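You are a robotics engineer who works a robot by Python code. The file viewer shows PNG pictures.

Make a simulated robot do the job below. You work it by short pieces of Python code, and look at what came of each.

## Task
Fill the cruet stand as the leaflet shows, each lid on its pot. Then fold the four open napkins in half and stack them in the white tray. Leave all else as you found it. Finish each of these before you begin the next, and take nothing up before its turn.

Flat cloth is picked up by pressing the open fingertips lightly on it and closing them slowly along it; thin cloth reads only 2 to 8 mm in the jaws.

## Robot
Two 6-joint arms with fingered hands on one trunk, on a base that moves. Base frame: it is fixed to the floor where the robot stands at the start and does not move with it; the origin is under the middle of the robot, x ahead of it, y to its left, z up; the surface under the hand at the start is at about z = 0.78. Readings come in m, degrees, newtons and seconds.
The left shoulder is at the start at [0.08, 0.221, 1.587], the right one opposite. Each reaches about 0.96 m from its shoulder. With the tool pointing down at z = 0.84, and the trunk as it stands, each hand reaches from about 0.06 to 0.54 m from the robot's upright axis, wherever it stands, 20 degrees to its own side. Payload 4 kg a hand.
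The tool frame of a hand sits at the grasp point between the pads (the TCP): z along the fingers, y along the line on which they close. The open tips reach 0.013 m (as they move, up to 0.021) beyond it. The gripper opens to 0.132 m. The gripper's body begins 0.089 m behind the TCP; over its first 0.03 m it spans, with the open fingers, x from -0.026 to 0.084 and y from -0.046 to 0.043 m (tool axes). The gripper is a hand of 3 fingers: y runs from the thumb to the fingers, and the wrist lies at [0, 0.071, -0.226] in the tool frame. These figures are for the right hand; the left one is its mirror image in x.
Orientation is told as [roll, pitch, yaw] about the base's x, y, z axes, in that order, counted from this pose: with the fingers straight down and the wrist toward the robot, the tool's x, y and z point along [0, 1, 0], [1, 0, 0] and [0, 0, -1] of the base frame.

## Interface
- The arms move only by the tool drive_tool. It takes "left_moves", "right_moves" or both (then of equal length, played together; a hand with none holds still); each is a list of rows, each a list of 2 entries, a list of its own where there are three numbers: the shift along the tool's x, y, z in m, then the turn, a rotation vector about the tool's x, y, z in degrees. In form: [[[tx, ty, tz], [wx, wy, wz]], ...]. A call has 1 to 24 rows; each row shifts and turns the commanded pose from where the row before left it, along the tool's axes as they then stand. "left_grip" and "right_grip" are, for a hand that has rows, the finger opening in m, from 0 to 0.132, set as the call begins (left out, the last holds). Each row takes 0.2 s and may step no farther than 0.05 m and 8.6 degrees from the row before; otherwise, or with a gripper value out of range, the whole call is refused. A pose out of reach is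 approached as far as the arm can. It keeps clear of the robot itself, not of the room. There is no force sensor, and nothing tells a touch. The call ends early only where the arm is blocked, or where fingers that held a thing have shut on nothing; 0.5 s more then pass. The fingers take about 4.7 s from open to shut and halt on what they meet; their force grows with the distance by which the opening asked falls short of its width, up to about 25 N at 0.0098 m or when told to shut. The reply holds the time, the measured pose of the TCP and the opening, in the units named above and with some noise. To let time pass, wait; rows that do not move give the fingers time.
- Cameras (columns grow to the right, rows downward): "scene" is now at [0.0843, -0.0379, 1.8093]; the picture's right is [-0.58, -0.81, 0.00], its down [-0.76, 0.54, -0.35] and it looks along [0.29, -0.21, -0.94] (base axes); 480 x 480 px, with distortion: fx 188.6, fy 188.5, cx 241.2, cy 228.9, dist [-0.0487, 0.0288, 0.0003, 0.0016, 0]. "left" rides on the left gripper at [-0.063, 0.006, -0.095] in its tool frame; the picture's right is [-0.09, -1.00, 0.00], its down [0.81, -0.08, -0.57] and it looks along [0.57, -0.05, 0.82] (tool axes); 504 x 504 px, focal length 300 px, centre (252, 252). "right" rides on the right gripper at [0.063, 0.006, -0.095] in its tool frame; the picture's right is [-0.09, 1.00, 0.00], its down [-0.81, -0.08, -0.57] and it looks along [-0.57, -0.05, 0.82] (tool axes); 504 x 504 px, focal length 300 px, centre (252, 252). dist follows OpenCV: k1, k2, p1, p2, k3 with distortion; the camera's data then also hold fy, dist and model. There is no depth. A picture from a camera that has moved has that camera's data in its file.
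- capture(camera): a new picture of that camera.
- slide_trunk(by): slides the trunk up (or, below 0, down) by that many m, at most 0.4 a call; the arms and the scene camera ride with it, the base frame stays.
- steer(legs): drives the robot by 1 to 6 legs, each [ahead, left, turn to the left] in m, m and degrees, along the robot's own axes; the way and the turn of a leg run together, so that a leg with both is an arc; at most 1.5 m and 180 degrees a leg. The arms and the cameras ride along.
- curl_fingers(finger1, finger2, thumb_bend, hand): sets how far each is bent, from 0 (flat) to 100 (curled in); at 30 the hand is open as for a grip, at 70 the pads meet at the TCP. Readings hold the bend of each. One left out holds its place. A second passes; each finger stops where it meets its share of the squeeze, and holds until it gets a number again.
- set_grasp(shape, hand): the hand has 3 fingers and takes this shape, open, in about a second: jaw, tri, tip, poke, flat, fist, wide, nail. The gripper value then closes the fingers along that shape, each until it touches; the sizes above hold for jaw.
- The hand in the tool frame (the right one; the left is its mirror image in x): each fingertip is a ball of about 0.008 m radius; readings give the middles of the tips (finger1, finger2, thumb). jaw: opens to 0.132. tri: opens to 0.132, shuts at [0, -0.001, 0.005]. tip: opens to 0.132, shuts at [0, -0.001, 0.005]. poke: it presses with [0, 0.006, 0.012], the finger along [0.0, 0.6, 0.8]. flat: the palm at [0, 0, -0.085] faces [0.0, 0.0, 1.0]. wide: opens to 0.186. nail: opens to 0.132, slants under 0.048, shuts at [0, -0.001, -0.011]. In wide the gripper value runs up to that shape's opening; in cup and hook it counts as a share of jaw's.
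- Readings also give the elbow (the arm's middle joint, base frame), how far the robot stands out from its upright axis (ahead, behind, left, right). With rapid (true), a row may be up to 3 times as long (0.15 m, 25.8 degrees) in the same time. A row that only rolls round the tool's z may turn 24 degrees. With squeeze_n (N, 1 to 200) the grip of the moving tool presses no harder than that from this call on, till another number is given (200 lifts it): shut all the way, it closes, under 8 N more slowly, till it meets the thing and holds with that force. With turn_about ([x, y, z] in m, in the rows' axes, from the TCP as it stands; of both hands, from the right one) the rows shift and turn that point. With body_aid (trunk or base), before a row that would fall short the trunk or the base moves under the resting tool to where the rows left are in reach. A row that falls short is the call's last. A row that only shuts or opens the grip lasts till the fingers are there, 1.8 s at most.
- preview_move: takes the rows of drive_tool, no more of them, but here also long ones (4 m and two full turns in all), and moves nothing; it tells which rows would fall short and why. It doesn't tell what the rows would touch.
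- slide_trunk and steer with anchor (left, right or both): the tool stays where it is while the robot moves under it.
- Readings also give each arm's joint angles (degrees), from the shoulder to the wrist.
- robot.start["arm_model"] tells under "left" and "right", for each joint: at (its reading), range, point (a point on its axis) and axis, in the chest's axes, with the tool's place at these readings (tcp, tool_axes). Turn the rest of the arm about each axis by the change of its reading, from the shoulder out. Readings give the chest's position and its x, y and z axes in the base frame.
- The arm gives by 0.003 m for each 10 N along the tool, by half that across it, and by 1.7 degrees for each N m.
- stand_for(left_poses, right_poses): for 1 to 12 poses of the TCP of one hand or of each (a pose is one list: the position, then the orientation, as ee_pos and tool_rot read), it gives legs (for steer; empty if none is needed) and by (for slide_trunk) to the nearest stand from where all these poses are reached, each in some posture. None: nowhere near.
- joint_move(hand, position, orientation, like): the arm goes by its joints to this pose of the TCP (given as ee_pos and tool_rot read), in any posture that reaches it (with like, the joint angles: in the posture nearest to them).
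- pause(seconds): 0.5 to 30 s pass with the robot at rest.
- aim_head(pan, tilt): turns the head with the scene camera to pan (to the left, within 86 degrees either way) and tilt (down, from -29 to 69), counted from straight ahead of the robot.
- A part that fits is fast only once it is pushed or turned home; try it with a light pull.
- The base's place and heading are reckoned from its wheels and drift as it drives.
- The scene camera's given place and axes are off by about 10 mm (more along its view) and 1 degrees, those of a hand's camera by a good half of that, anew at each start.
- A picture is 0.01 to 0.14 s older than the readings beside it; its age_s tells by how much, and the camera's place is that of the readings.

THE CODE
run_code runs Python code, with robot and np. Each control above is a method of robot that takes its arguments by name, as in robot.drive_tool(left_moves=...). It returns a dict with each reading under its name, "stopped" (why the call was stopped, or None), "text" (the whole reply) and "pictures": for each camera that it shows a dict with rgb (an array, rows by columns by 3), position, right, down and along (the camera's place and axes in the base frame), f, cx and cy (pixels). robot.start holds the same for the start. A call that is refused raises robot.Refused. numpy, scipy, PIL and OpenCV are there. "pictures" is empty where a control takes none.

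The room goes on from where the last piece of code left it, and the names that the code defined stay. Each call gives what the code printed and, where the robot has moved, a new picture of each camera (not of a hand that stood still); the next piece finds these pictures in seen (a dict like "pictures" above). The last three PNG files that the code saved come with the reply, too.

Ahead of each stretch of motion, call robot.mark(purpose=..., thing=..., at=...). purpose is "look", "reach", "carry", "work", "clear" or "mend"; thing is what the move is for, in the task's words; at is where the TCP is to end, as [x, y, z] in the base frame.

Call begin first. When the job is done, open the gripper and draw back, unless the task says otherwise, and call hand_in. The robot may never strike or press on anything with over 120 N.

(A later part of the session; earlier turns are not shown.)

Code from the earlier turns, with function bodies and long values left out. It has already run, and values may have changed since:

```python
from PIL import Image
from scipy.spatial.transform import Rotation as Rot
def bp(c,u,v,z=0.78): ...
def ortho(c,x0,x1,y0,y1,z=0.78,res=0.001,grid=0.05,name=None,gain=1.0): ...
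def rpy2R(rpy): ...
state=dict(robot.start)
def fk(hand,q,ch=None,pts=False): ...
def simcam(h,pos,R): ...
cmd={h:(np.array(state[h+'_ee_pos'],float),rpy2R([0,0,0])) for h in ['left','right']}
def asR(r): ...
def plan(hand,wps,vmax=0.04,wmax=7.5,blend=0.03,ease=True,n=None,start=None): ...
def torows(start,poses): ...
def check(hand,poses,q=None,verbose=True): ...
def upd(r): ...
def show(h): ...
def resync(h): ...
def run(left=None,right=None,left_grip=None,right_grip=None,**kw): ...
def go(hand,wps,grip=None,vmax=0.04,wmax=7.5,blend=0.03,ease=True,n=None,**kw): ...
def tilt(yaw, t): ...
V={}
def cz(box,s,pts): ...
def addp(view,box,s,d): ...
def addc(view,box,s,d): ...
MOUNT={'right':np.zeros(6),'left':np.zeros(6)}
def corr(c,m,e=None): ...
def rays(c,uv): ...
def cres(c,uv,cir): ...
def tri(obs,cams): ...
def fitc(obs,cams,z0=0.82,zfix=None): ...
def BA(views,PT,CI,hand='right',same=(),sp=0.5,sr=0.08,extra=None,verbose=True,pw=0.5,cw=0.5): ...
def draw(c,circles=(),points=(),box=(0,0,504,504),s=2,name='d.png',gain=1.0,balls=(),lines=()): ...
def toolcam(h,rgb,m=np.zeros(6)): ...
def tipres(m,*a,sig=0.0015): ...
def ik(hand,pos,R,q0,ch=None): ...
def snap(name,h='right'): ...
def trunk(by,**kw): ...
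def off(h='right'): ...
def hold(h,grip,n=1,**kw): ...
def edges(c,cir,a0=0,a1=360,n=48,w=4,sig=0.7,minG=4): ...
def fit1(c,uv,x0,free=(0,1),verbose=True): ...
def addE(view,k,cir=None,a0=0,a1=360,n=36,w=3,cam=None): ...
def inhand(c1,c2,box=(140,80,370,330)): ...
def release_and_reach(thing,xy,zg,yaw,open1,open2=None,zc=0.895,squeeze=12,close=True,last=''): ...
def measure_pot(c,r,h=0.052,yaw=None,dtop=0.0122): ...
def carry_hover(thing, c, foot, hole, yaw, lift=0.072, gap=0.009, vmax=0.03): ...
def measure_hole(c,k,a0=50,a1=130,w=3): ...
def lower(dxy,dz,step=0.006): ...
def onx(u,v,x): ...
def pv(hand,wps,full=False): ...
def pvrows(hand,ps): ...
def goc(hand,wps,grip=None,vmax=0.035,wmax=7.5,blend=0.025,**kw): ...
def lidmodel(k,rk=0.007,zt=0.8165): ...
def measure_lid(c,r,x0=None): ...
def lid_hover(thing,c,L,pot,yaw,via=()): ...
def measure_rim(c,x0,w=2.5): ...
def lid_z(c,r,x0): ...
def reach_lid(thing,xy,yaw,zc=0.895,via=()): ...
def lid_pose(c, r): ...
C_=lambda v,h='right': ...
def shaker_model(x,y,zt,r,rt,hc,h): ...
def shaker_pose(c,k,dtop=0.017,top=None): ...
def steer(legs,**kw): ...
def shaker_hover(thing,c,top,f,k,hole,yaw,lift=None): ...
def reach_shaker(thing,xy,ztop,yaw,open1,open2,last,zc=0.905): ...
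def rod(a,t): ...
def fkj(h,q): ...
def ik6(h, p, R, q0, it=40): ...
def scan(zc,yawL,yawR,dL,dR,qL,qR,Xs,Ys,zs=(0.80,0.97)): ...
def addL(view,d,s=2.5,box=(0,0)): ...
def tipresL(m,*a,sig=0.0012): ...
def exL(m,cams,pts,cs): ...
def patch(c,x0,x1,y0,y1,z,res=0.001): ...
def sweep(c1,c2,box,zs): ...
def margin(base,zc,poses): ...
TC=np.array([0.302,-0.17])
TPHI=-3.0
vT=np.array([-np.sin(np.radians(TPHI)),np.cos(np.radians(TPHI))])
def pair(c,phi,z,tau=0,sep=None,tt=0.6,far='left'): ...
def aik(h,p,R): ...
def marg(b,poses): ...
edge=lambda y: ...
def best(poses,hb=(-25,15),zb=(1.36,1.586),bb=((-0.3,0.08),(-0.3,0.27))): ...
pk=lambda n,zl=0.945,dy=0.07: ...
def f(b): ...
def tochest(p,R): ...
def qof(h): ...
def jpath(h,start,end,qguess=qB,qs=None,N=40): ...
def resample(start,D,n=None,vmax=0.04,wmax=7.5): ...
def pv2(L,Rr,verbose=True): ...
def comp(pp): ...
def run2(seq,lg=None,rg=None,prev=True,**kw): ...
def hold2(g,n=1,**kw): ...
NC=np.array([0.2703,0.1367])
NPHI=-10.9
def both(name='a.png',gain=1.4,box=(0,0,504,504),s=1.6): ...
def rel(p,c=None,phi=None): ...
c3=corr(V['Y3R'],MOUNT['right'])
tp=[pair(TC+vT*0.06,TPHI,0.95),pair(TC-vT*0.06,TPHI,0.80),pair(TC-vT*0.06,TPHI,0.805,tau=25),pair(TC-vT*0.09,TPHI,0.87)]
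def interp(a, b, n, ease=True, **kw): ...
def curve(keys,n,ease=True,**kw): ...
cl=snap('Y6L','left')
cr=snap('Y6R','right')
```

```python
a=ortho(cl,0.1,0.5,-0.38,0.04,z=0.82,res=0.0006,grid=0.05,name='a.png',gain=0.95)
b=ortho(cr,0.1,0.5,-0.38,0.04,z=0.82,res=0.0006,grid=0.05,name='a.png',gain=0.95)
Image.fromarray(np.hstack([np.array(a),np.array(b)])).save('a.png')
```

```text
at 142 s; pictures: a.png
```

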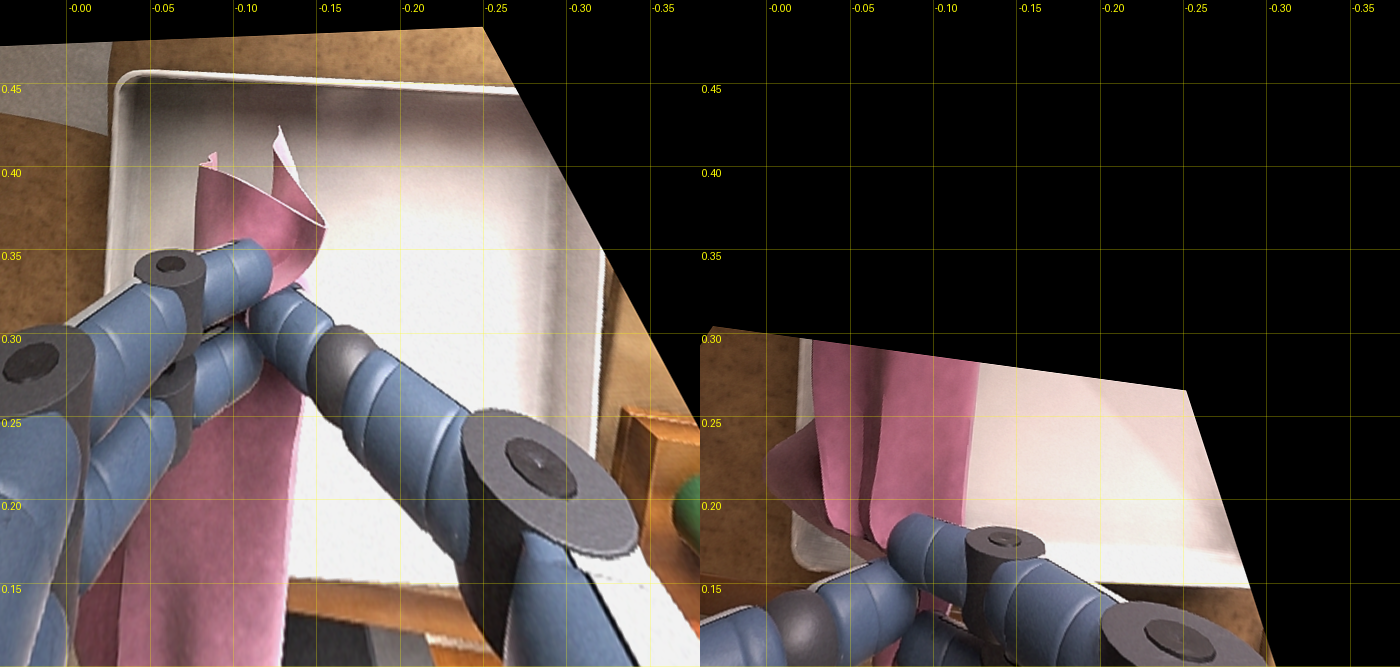

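```python
def tk(v,z,tau=0,du=0):
    c=TC+vT*v+du*np.array([vT[1],-vT[0]]); return (c[0],c[1],TPHI,z,tau)
OFFS={h:off(h) for h in cmd}
robot.mark(purpose='carry',thing='pink napkin',at=[0.39,-0.235,0.81])
run2(curve([tk(0.067,0.955),tk(0.066,0.915),tk(0.035,0.886,3),tk(0.0,0.862,8)],9))
cl=snap('Y7L','left'); cr=snap('Y7R','right'); both(gain=1.0)
```

```text
left t 144.4 pos [ 0.3918 -0.1751  0.862 ] rot [0.3, -8.6, 86.8] w 0.0 dev mm [-2.8  1.3  1.9] deg [ 0.   0.3 -0.2] q [-25.1, 8.4, 0.0, 75.4, 30.3, -73.7, 105.7]
right t 144.4 pos [ 0.2127 -0.1654  0.8621] rot [-0.1, 7.5, -93.0] w 0.0059 dev mm [ 1.4 -0.   0.3] deg [0.1 0.1 0. ] q [-34.0, -19.5, 0.0, 100.1, 44.6, -56.6, 109.8]
at 144 s; pictures: scene, right, left, a.png
```

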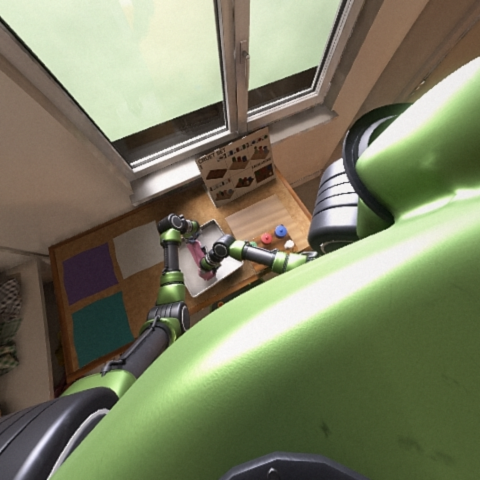

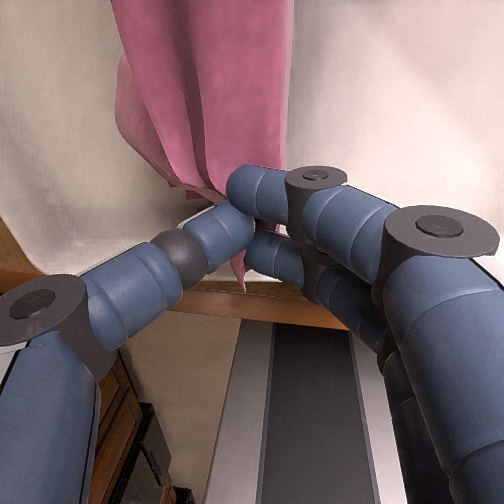

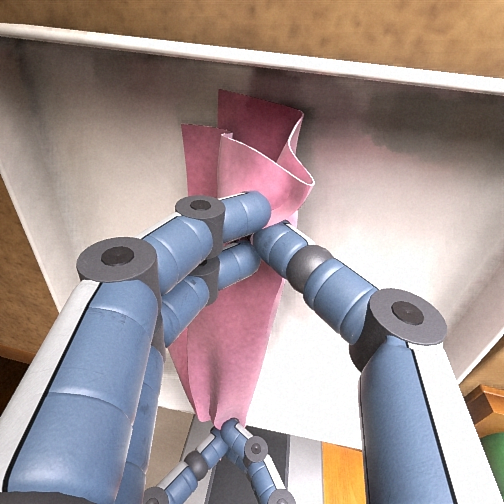

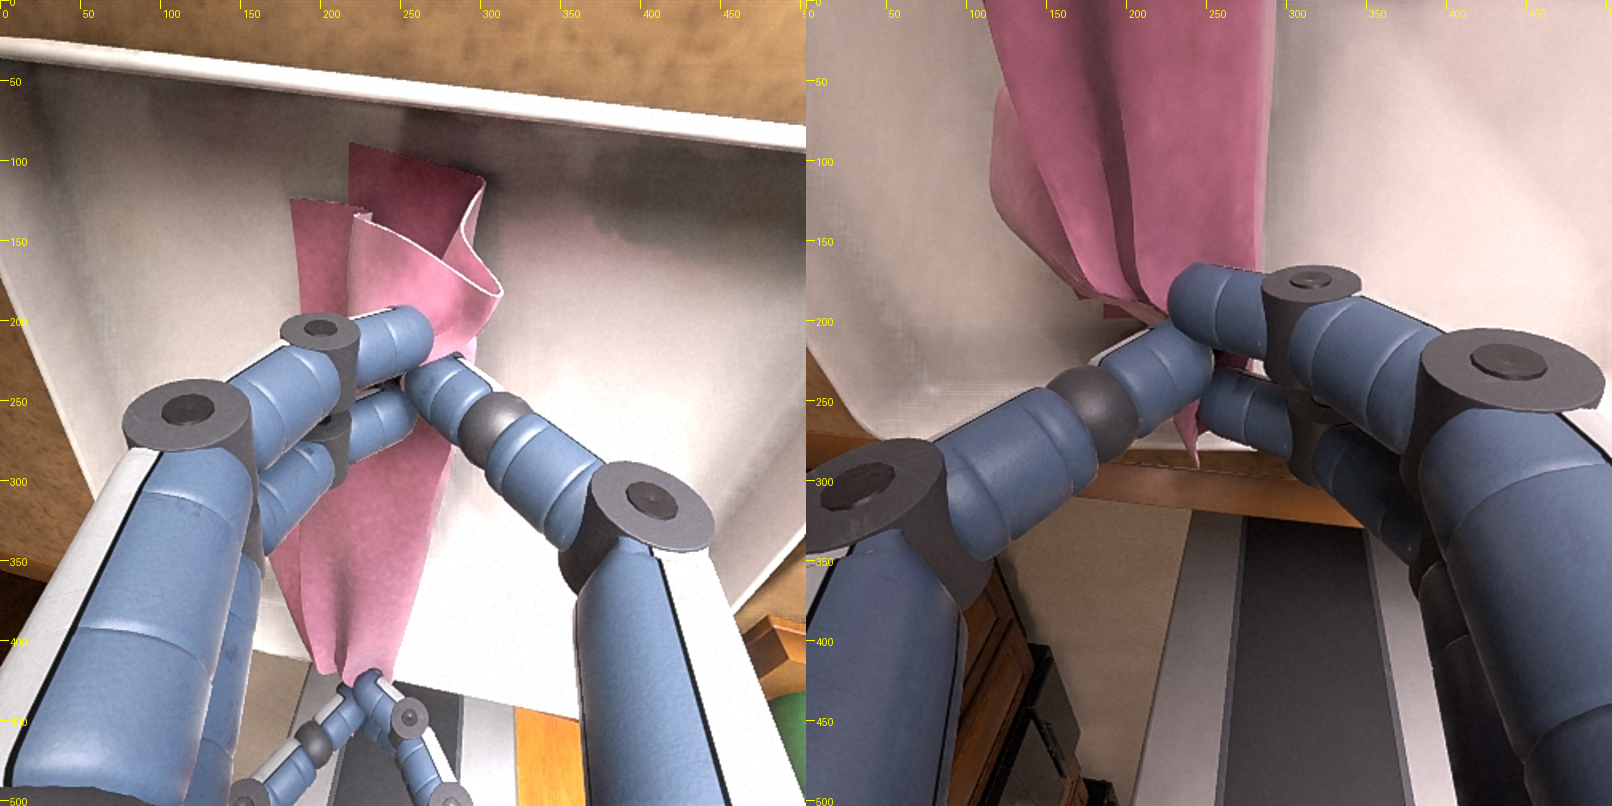

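```python
run2(curve([tk(0.0,0.862,8),tk(-0.04,0.832,16),tk(-0.075,0.813,24)],7))
cl=snap('Y8L','left'); cr=snap('Y8R','right'); both(gain=1.0)
```

```text
left t 147.1 pos [ 0.3882 -0.2499  0.8127] rot [0.3, -24.5, 86.8] w 0.0 dev mm [-2.5  1.4  1.6] deg [-0.1  0.3 -0.1] q [-40.1, 25.6, 0.0, 41.8, 14.7, -58.9, 120.3]
right t 147.1 pos [ 0.2086 -0.2403  0.8125] rot [-0.2, 23.4, -93.2] w 0.0055 dev mm [ 1.3 -0.  -0.3] deg [ 0.   0.2 -0.1] q [-1.8, -21.1, 0.0, 85.7, 67.3, -74.8, 68.9]
at 147 s; pictures: scene, right, left, a.png
```

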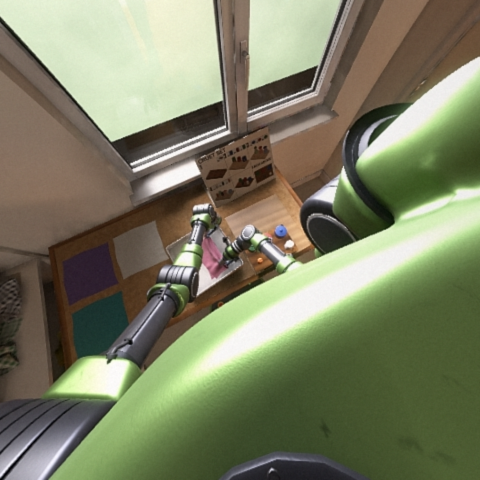

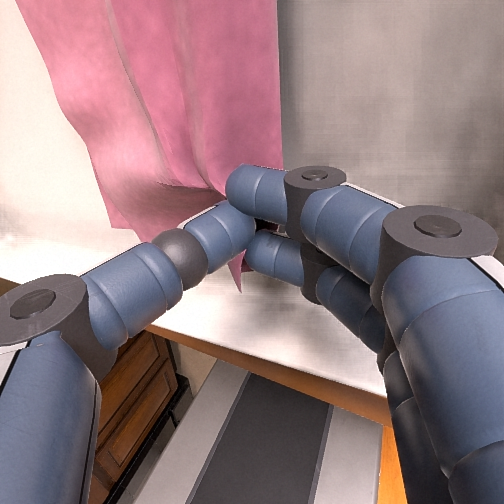

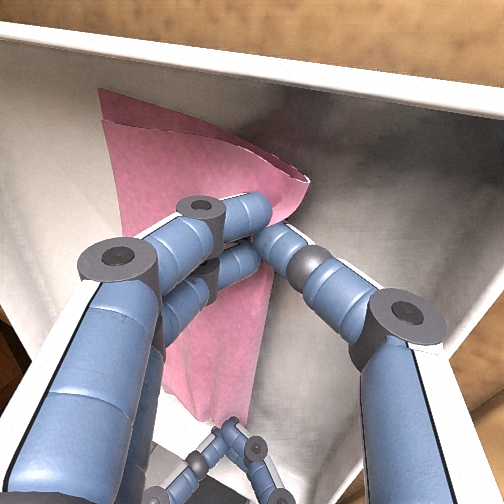

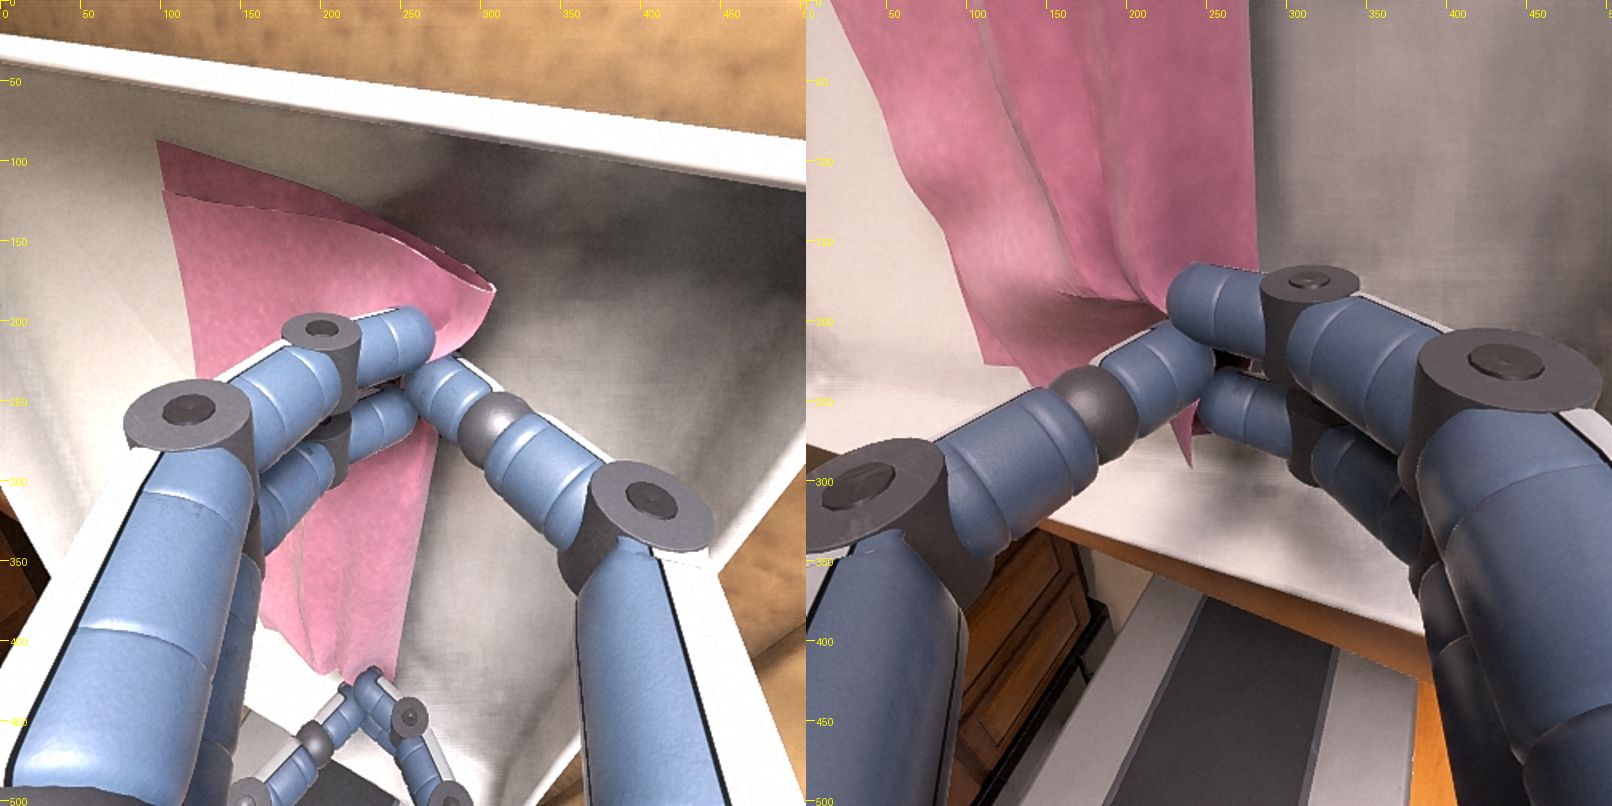

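```python
robot.mark(purpose='clear',thing='pink napkin',at=[0.39,-0.24,0.88])
run2([pair(k[:2],k[2],k[3],k[4]) for k in [tk(-0.075,0.8125,21),tk(-0.075,0.812,17),tk(-0.075,0.812,14),tk(-0.076,0.813,12),tk(-0.077,0.816,10)]],lg=0.028,rg=0.028)
cl=snap('Y9L','left'); cr=snap('Y9R','right'); both('b.png',gain=1.0)
```

```text
left t 148.7 pos [ 0.3885 -0.2516  0.8154] rot [0.2, -10.7, 86.9] w 0.0285 dev mm [-2.1  1.7  1.3] deg [ 0.1  0.2 -0.1] q [-34.8, 18.1, 0.0, 54.0, 29.1, -59.3, 109.3]
right t 148.7 pos [ 0.2087 -0.2415  0.8154] rot [-0.1, 9.5, -93.1] w 0.0289 dev mm [ 1.5  0.8 -0.4] deg [ 0.1  0.1 -0.1] q [-14.9, -22.4, 0.0, 93.2, 53.4, -64.0, 86.2]
at 149 s; pictures: scene, right, left, b.png
```

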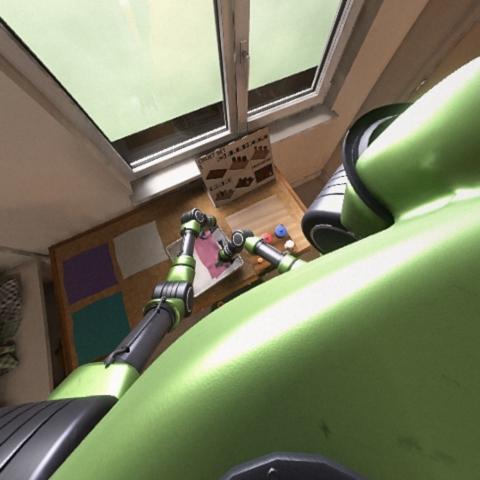

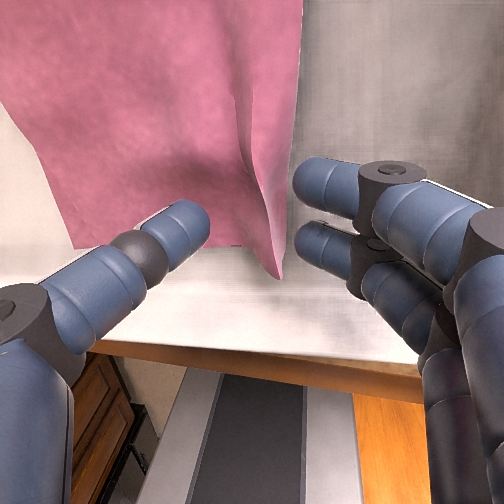

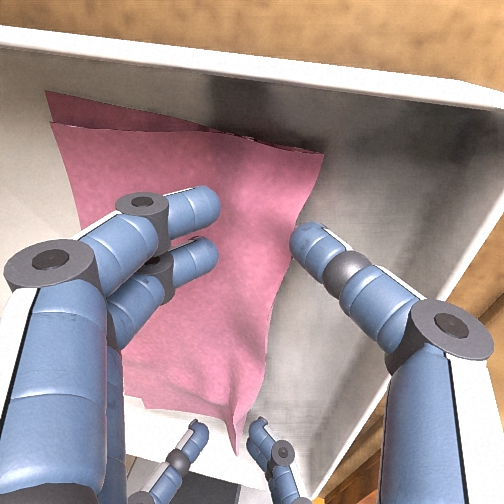

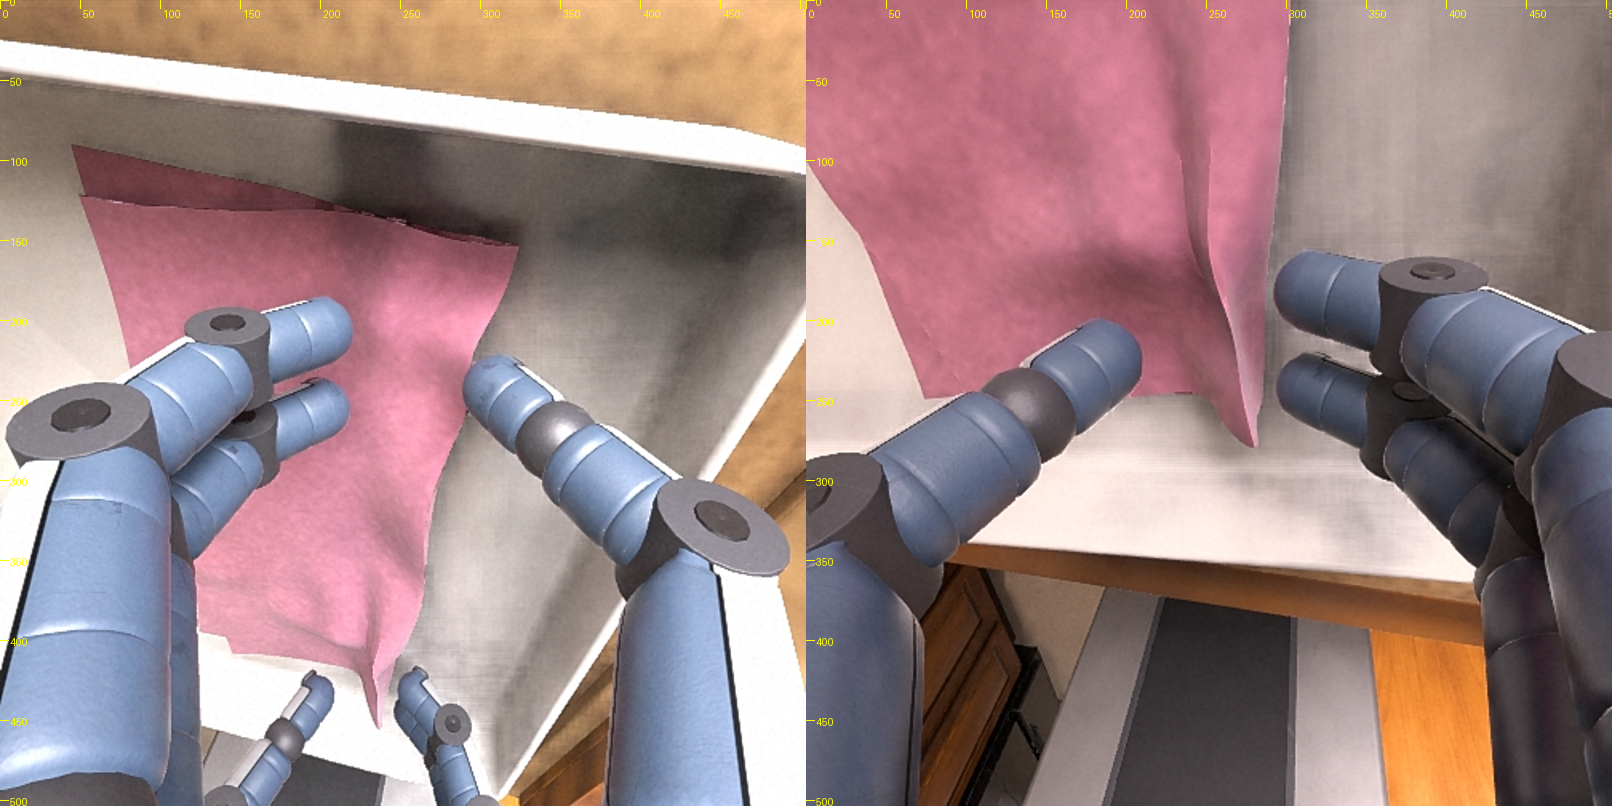

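```python
cl=snap('Y10L','left'); cr=snap('Y10R','right'); both('b.png',gain=1.0)
cc={'l':corr(V['Y9L'],MOUNT['left']),'r':corr(V['Y9R'],MOUNT['right'])}
print('spike',tri([('l',237,455),('r',281,279)],cc))
print('bottom NL',tri([('l',123,395),('r',74,249)],cc))
for n,u in dict(botFL=(45,91),topFL=(50,122),creaseF=(324,153),topNL=(145,408),botNL=(123,395),mid=(272,300)).items(): print(n,rel(bp(cc['l'],*u,0.788),TC,TPHI))
a=ortho(cl,0.13,0.48,-0.35,-0.05,z=0.788,res=0.0005,grid=0.05,name='a.png',gain=1.0)
b=ortho(cr,0.13,0.48,-0.35,-0.05,z=0.788,res=0.0005,grid=0.05,name='a.png',gain=1.0)
Image.fromarray(np.hstack([np.array(a),np.array(b)])).save('a.png')
```

```text
spike [ 0.1821 -0.2471  0.8117]
bottom NL [ 0.1805 -0.1321  0.7847]
botFL [0.1295 0.0217]
topFL [0.117  0.0235]
creaseF [ 0.1215 -0.0971]
topNL [-0.1304  0.0091]
botNL [-0.1161  0.0284]
mid [ 0.037  -0.0875]
at 149 s; pictures: b.png, a.png
```

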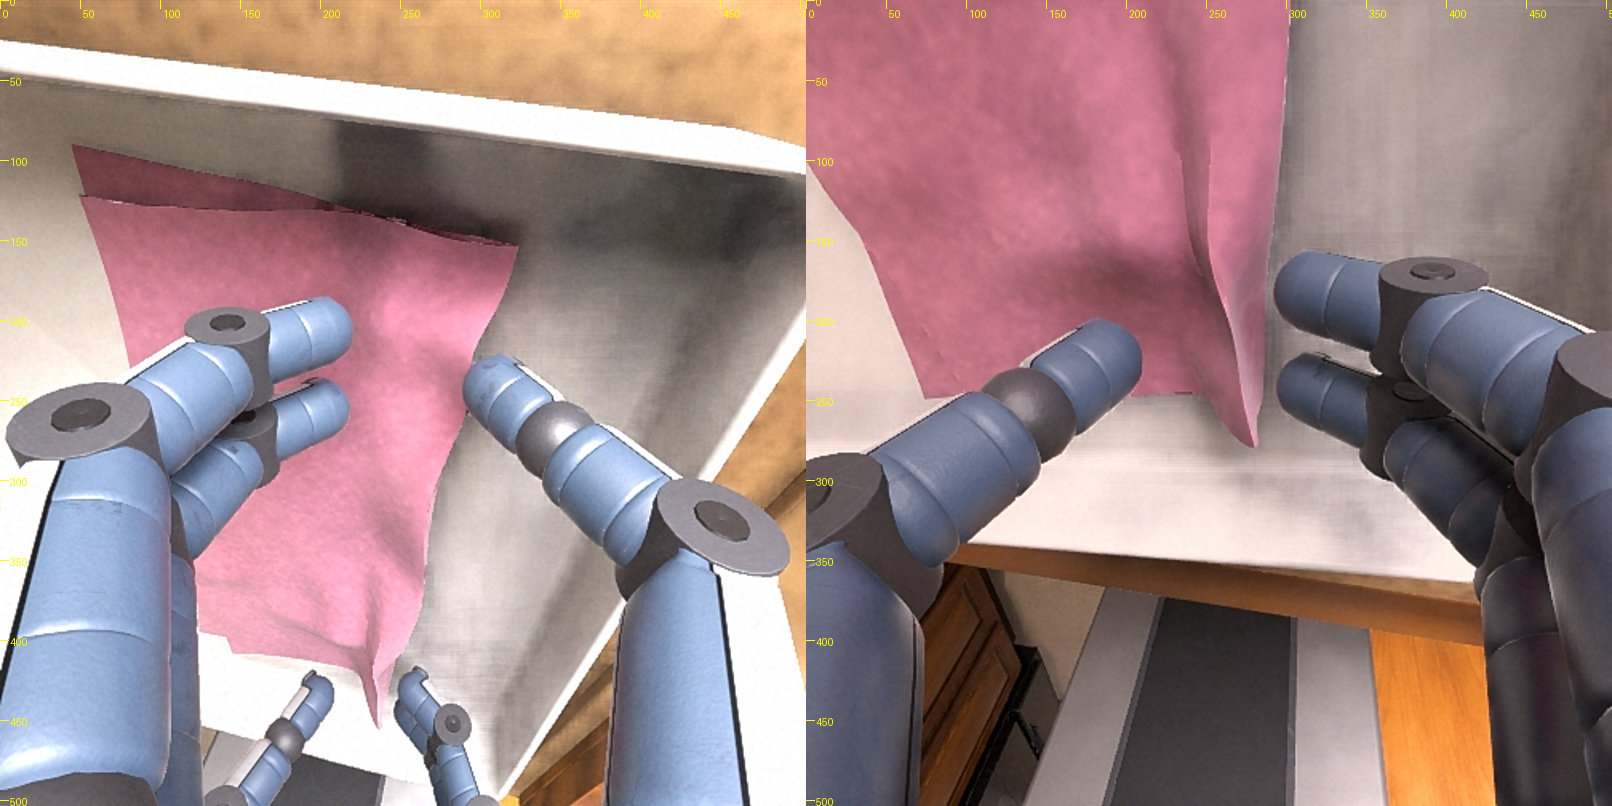

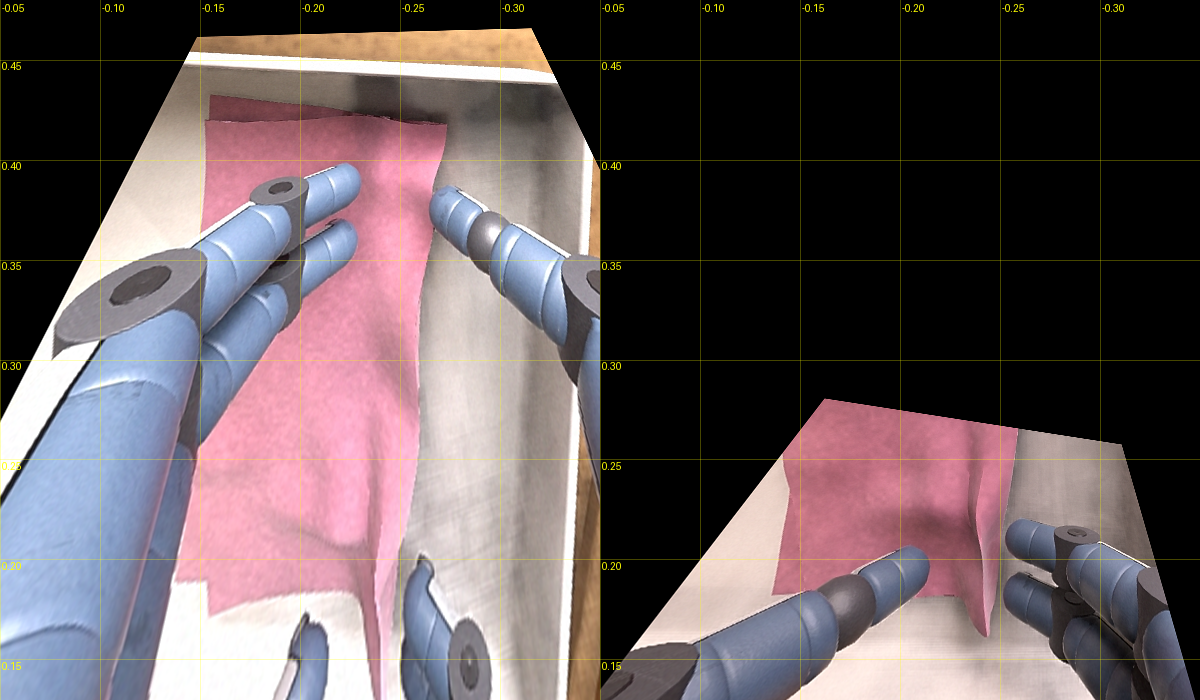

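```python
def rp(v,z,tau,du=0,h='right'):
    k=tk(v,z,tau,du); pp=comp(pair(k[:2],k[2],k[3],k[4])); return pp[h]
robot.mark(purpose='work',thing='pink napkin',at=[0.196,-0.245,0.808])
Rr=plan('right',[rp(-0.074,0.837,10,-0.005),rp(-0.03,0.834,10,-0.013),rp(-0.03,0.808,10,-0.013),rp(-0.081,0.8075,10,-0.013),rp(-0.081,0.84,8,-0.013)],vmax=0.016,blend=0.009)
Ll=plan('left',[rp(-0.07,0.875,0,0,'left')],n=6)
assert pv2(Ll,Rr)
run(left=Ll,right=Rr)
cl=snap('Y11L','left'); cr=snap('Y11R','right'); both('b.png',gain=1.0)
```

```text
left t 151.6 pos [ 0.3892 -0.2443  0.8745] rot [0.1, -0.9, 87.0] w 0.0285 dev mm [-1.8  2.   1.4] deg [0.3 0.1 0. ] q [-29.6, 10.8, 0.0, 73.2, 37.3, -68.9, 107.3]
right t 151.6 pos [ 0.1951 -0.2451  0.8398] rot [0.1, 7.7, -93.0] w 0.0289 dev mm [1.1 0.5 0. ] deg [ 0.3 -0.1 -0. ] q [-16.8, -25.9, 0.0, 100.3, 50.1, -64.8, 91.4]
at 152 s; pictures: scene, right, left, b.png
```

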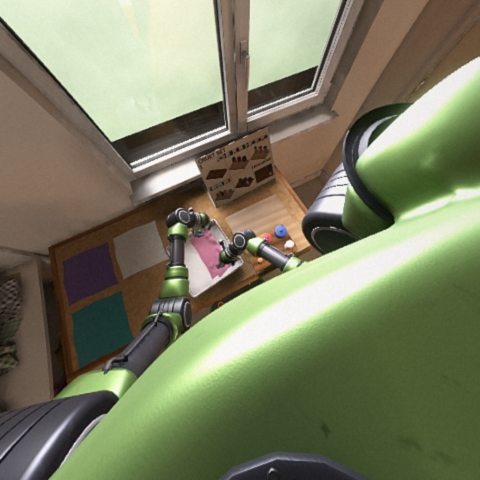

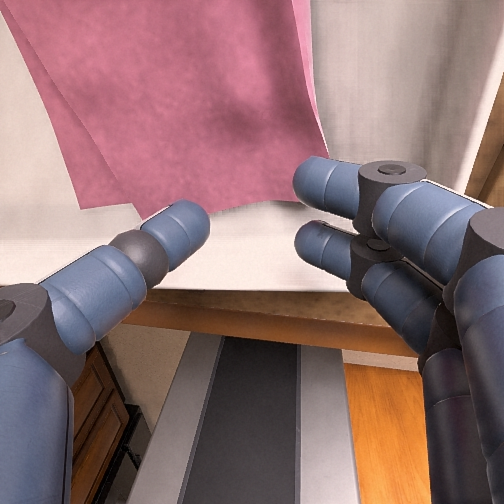

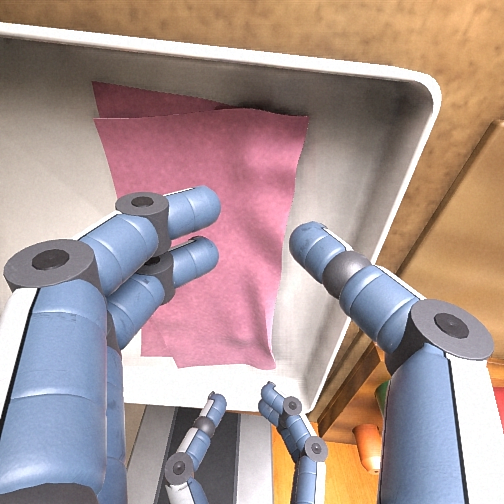

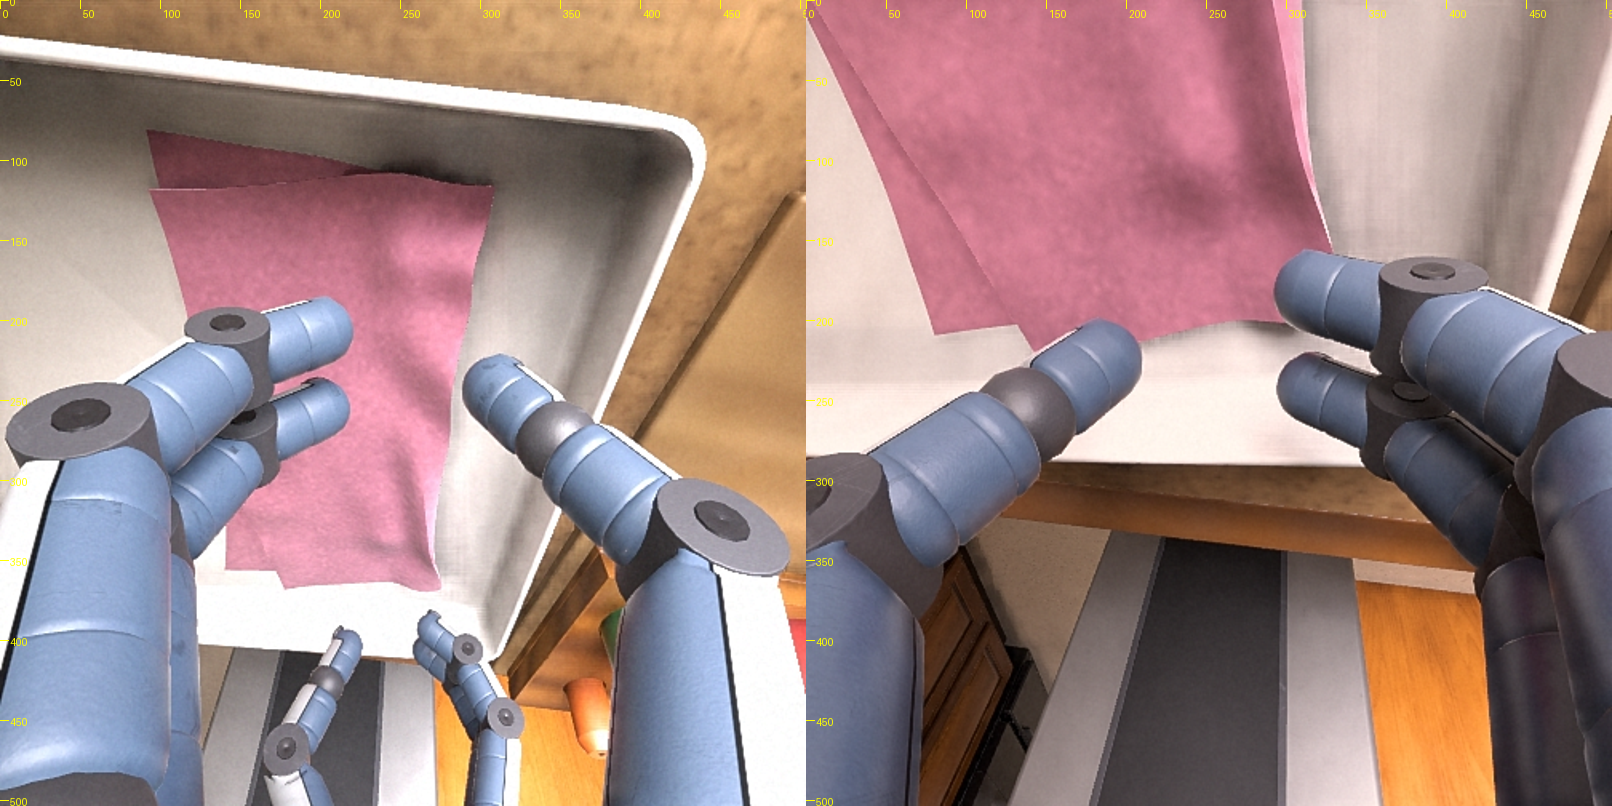

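```python
for n,u in dict(botFL=(92,81),topFL=(94,118),creaseF=(308,116),topNL=(178,368),botNL=(141,356),creaseN=(275,368)).items(): print(n,rel(bp(cl,*u,0.787),TC,TPHI))
print(tri([('l',141,356),('r',79,209)],{'l':cl,'r':cr}))
ortho(cl,0.13,0.48,-0.35,-0.05,z=0.787,res=0.0004,grid=0.05,name='a.png',gain=1.0)
```

```text
botFL [0.1287 0.0232]
topFL [0.1097 0.0261]
creaseF [ 0.1227 -0.0962]
topNL [-0.1347 -0.0098]
botNL [-0.1181  0.0269]
creaseN [-0.1223 -0.1115]
[ 0.1816 -0.1347  0.7855]
at 152 s; pictures: a.png
```

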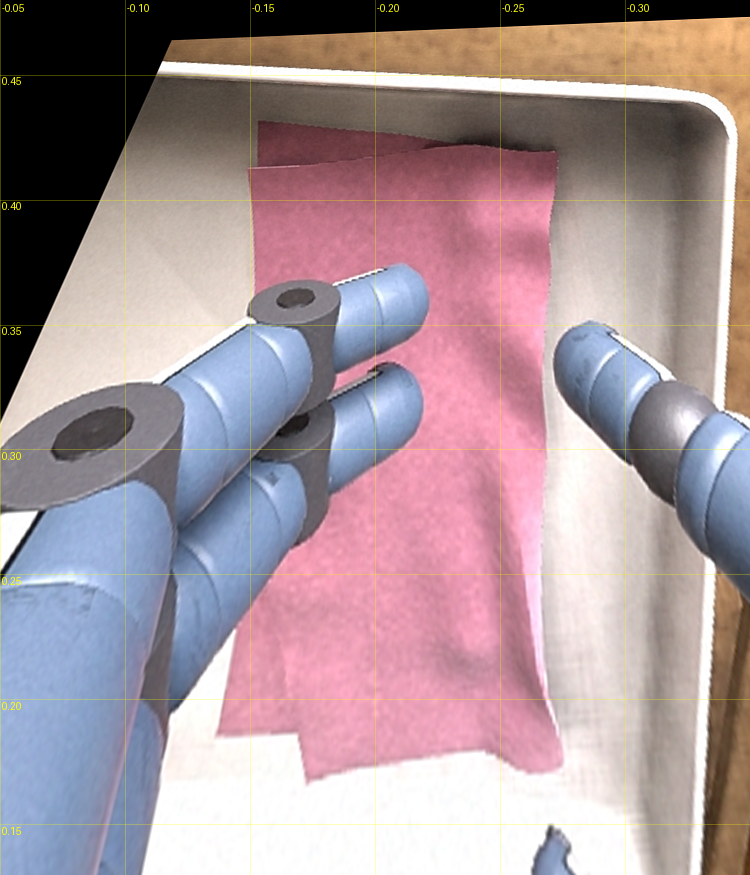

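```python
OFFS={h:off(h) for h in cmd}
robot.mark(purpose='mend',thing='pink napkin',at=[0.195,-0.17,0.805])
goc('right',[rp(-0.0075,0.822,10,-0.018),rp(-0.0075,0.809,10,-0.018)],vmax=0.025,blend=0.008)
OFFS['right']=off('right')
for z in (0.8055,0.8043,0.8032,0.8022):
    run(right=[rp(-0.0075,z,10,-0.018)]); dv=(off('right')-OFFS['right'])[2]; print(z,dv)
    if dv>0.0005: break
ZC=z
cl=snap('Y12L','left'); cr=snap('Y12R','right'); both('b.png',gain=1.0)
```

```text
right n 5 err 0.0 jump 5 min [-33. -25.   0.  90.  50. -63.  93.] max [-20. -20.   0.  99.  53. -50. 100.] end [-33. -20.   0.  90.  53. -50.  98.]
right t 153.1 pos [ 0.194  -0.1719  0.8094] rot [0.1, 9.6, -93.1] w 0.0289 dev mm [1.3 0.4 0.4] deg [ 0.2 -0.1 -0.1] q [-33.9, -19.9, 0.0, 90.3, 53.0, -49.4, 98.5]
right t 153.6 pos [ 0.194  -0.1718  0.8051] rot [0.0, 9.6, -93.1] w 0.0289 dev mm [1.5 0.5 0. ] deg [ 0.2 -0.  -0.1] q [-33.8, -19.6, 0.0, 89.3, 53.5, -48.9, 97.7]
0.8055 -0.00039999999999995595
right t 154.2 pos [ 0.194  -0.1717  0.8036] rot [0.0, 9.6, -93.1] w 0.0289 dev mm [ 1.5  0.6 -0.3] deg [ 0.2 -0.  -0.1] q [-33.9, -19.5, 0.0, 88.9, 53.7, -48.8, 97.5]
0.8043 -0.0007000000000000339
right t 154.8 pos [ 0.1935 -0.1723  0.8031] rot [0.1, 9.6, -93.1] w 0.0289 dev mm [ 1.  -0.   0.3] deg [ 0.2 -0.1 -0.1] q [-33.8, -19.6, 0.0, 88.9, 53.8, -48.7, 97.3]
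0.8032 -9.999999999998899e-05
right t 155.3 pos [ 0.1936 -0.1719  0.8025] rot [0.0, 9.6, -93.1] w 0.0289 dev mm [1.1 0.4 0.7] deg [ 0.2 -0.  -0.1] q [-33.9, -19.5, 0.0, 88.7, 53.8, -48.6, 97.3]
0.8022 0.00029999999999996696
at 155 s; pictures: scene, right, b.png
```

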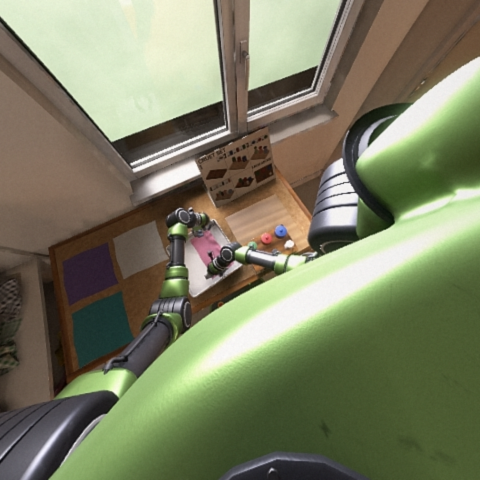

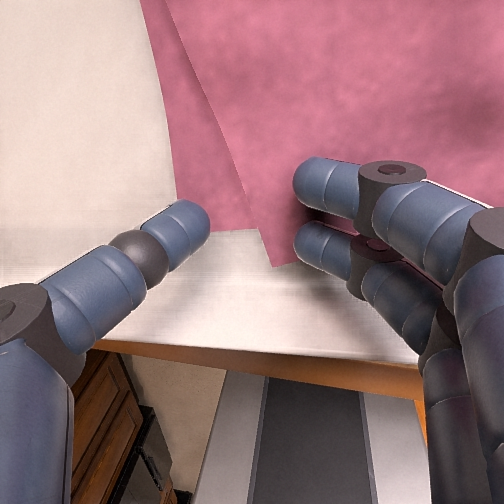

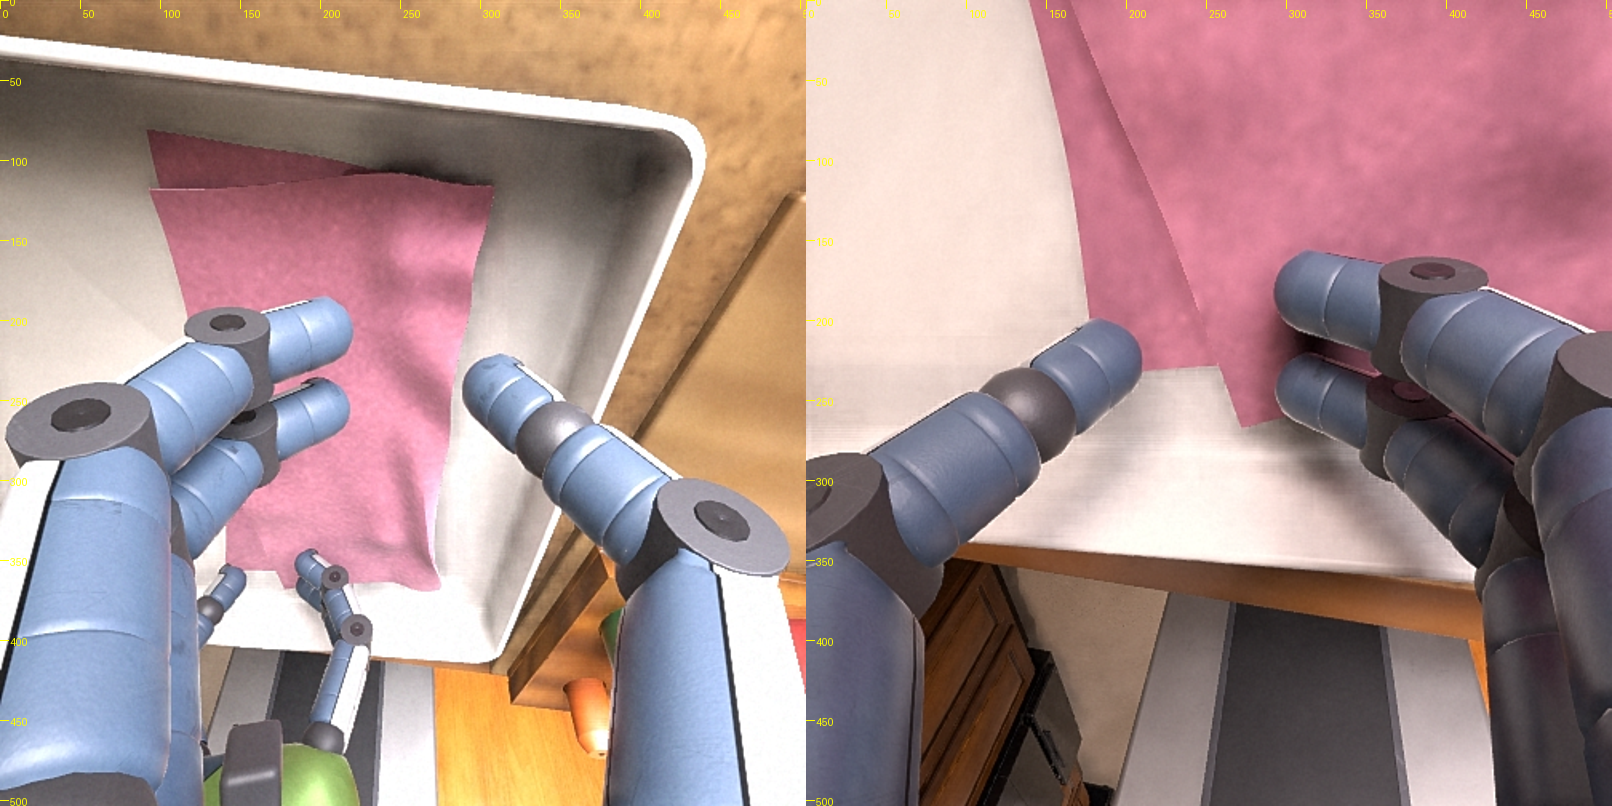

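```python
p0,R0_=cmd['right']; uT=np.array([vT[1],-vT[0]]); piv=np.r_[TC+0.12*uT-0.096*vT,0]
def drag(th):
    Z=Rot.from_euler('z',th,degrees=True).as_matrix(); return (piv+Z@(p0-piv),Z@R0_)
run(right=[drag(t) for t in (-1,-2.3,-3.6,-4.5)])
cl=snap('Y13L','left'); cr=snap('Y13R','right'); both('b.png',gain=1.0)
```

```text
right t 156.6 pos [ 0.2023 -0.1549  0.8036] rot [-0.1, 9.2, -97.4] w 0.0285 dev mm [1.3 0.1 1.8] deg [-0.2  0.1  0.1] q [-37.7, -17.8, 0.0, 87.9, 51.1, -43.3, 105.0]
at 157 s; pictures: scene, right, b.png
```

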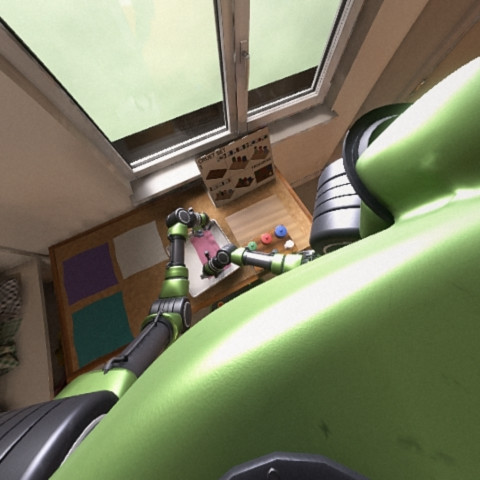

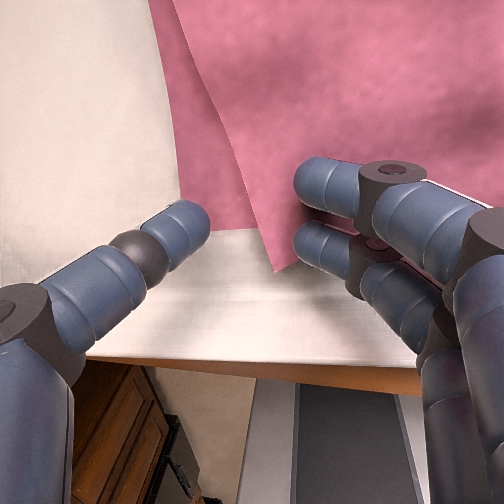

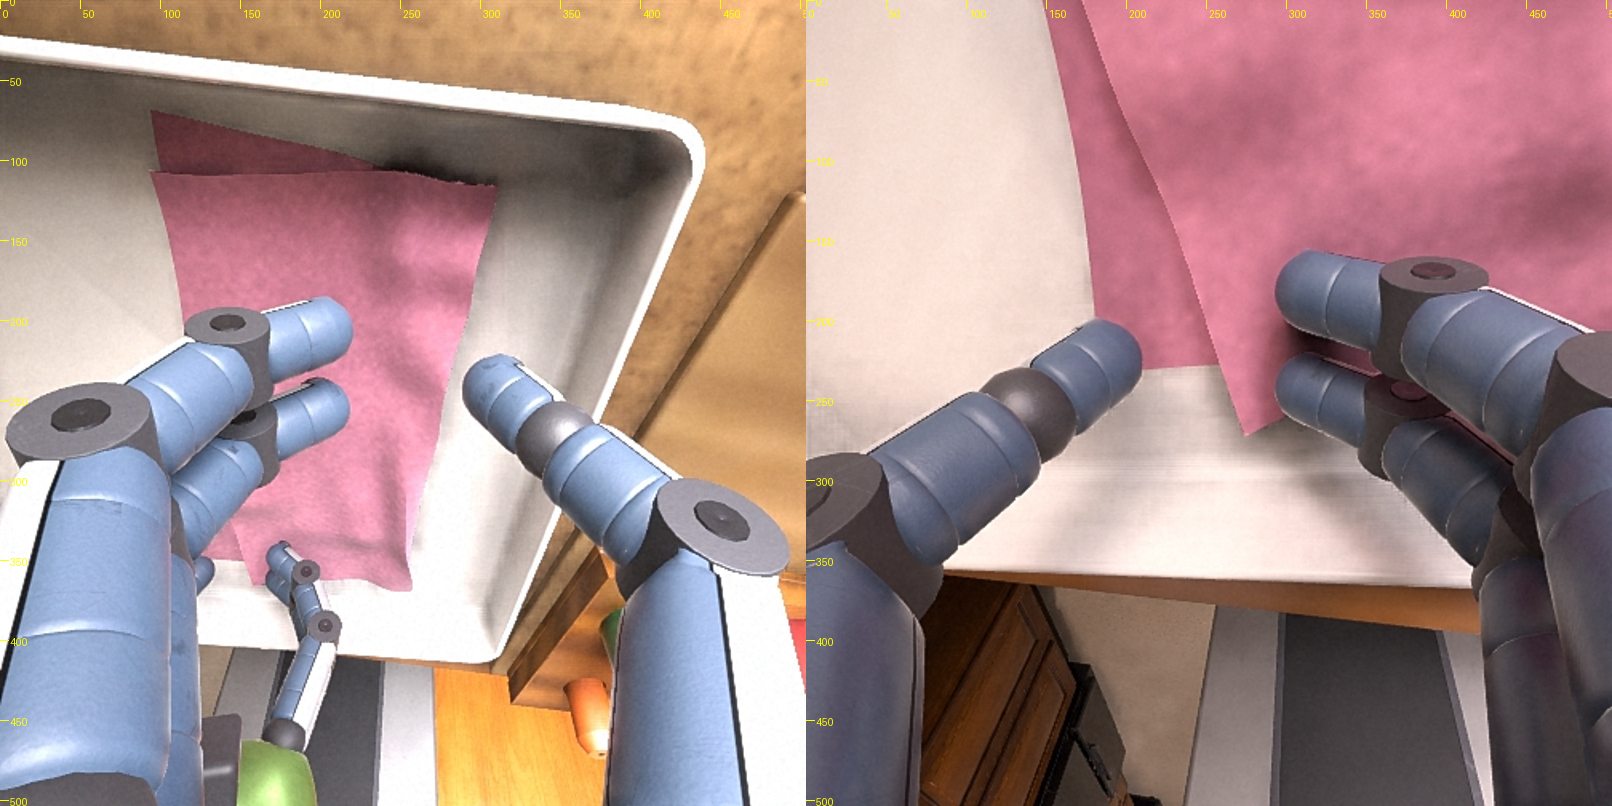

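```python
for n,u in dict(botFL=(95,68),topFL=(93,107),creaseF=(311,115),topNL=(157,365),creaseN=(257,368),nearmid=(222,361)).items(): print(n,rel(bp(cl,*u,0.7865),TC,TPHI))
for n,u in dict(topNL=(275,272),cross=(256,228),botedge=(212,231),botleft=(180,200),topedge=(296,260)).items(): print('r',n,rel(bp(cr,*u,0.7858),TC,TPHI))
pR=np.array(state['right_ee_pos']); RR=rpy2R(state['right_tool_rot'])
for t in state['right_fingertips']: w=pR+RR@t; print(rel(w,TC,TPHI),w[2].round(4))
print('rim',rel(bp(cr,250,365,0.82),TC,TPHI))
ortho(cr,0.14,0.28,-0.22,-0.08,z=0.786,res=0.0002,grid=0.02,name='a.png',gain=1.0)
```

```text
botFL [0.135  0.0206]
topFL [0.1155 0.0258]
creaseF [ 0.1234 -0.0978]
topNL [-0.1327  0.0122]
creaseN [-0.1253 -0.0929]
nearmid [-0.1174 -0.0558]
r topNL [-0.1349  0.0091]
r cross [-0.1118  0.0141]
r botedge [-0.112  0.033]
r botleft [-0.0969  0.0427]
r topedge [-0.1286 -0.0006]
[-0.0901 -0.0119] 0.7945
[-0.114 -0.01 ] 0.7953
[-0.0976  0.0332] 0.8031
rim [-0.1539  0.018 ]
at 157 s; pictures: a.png
```

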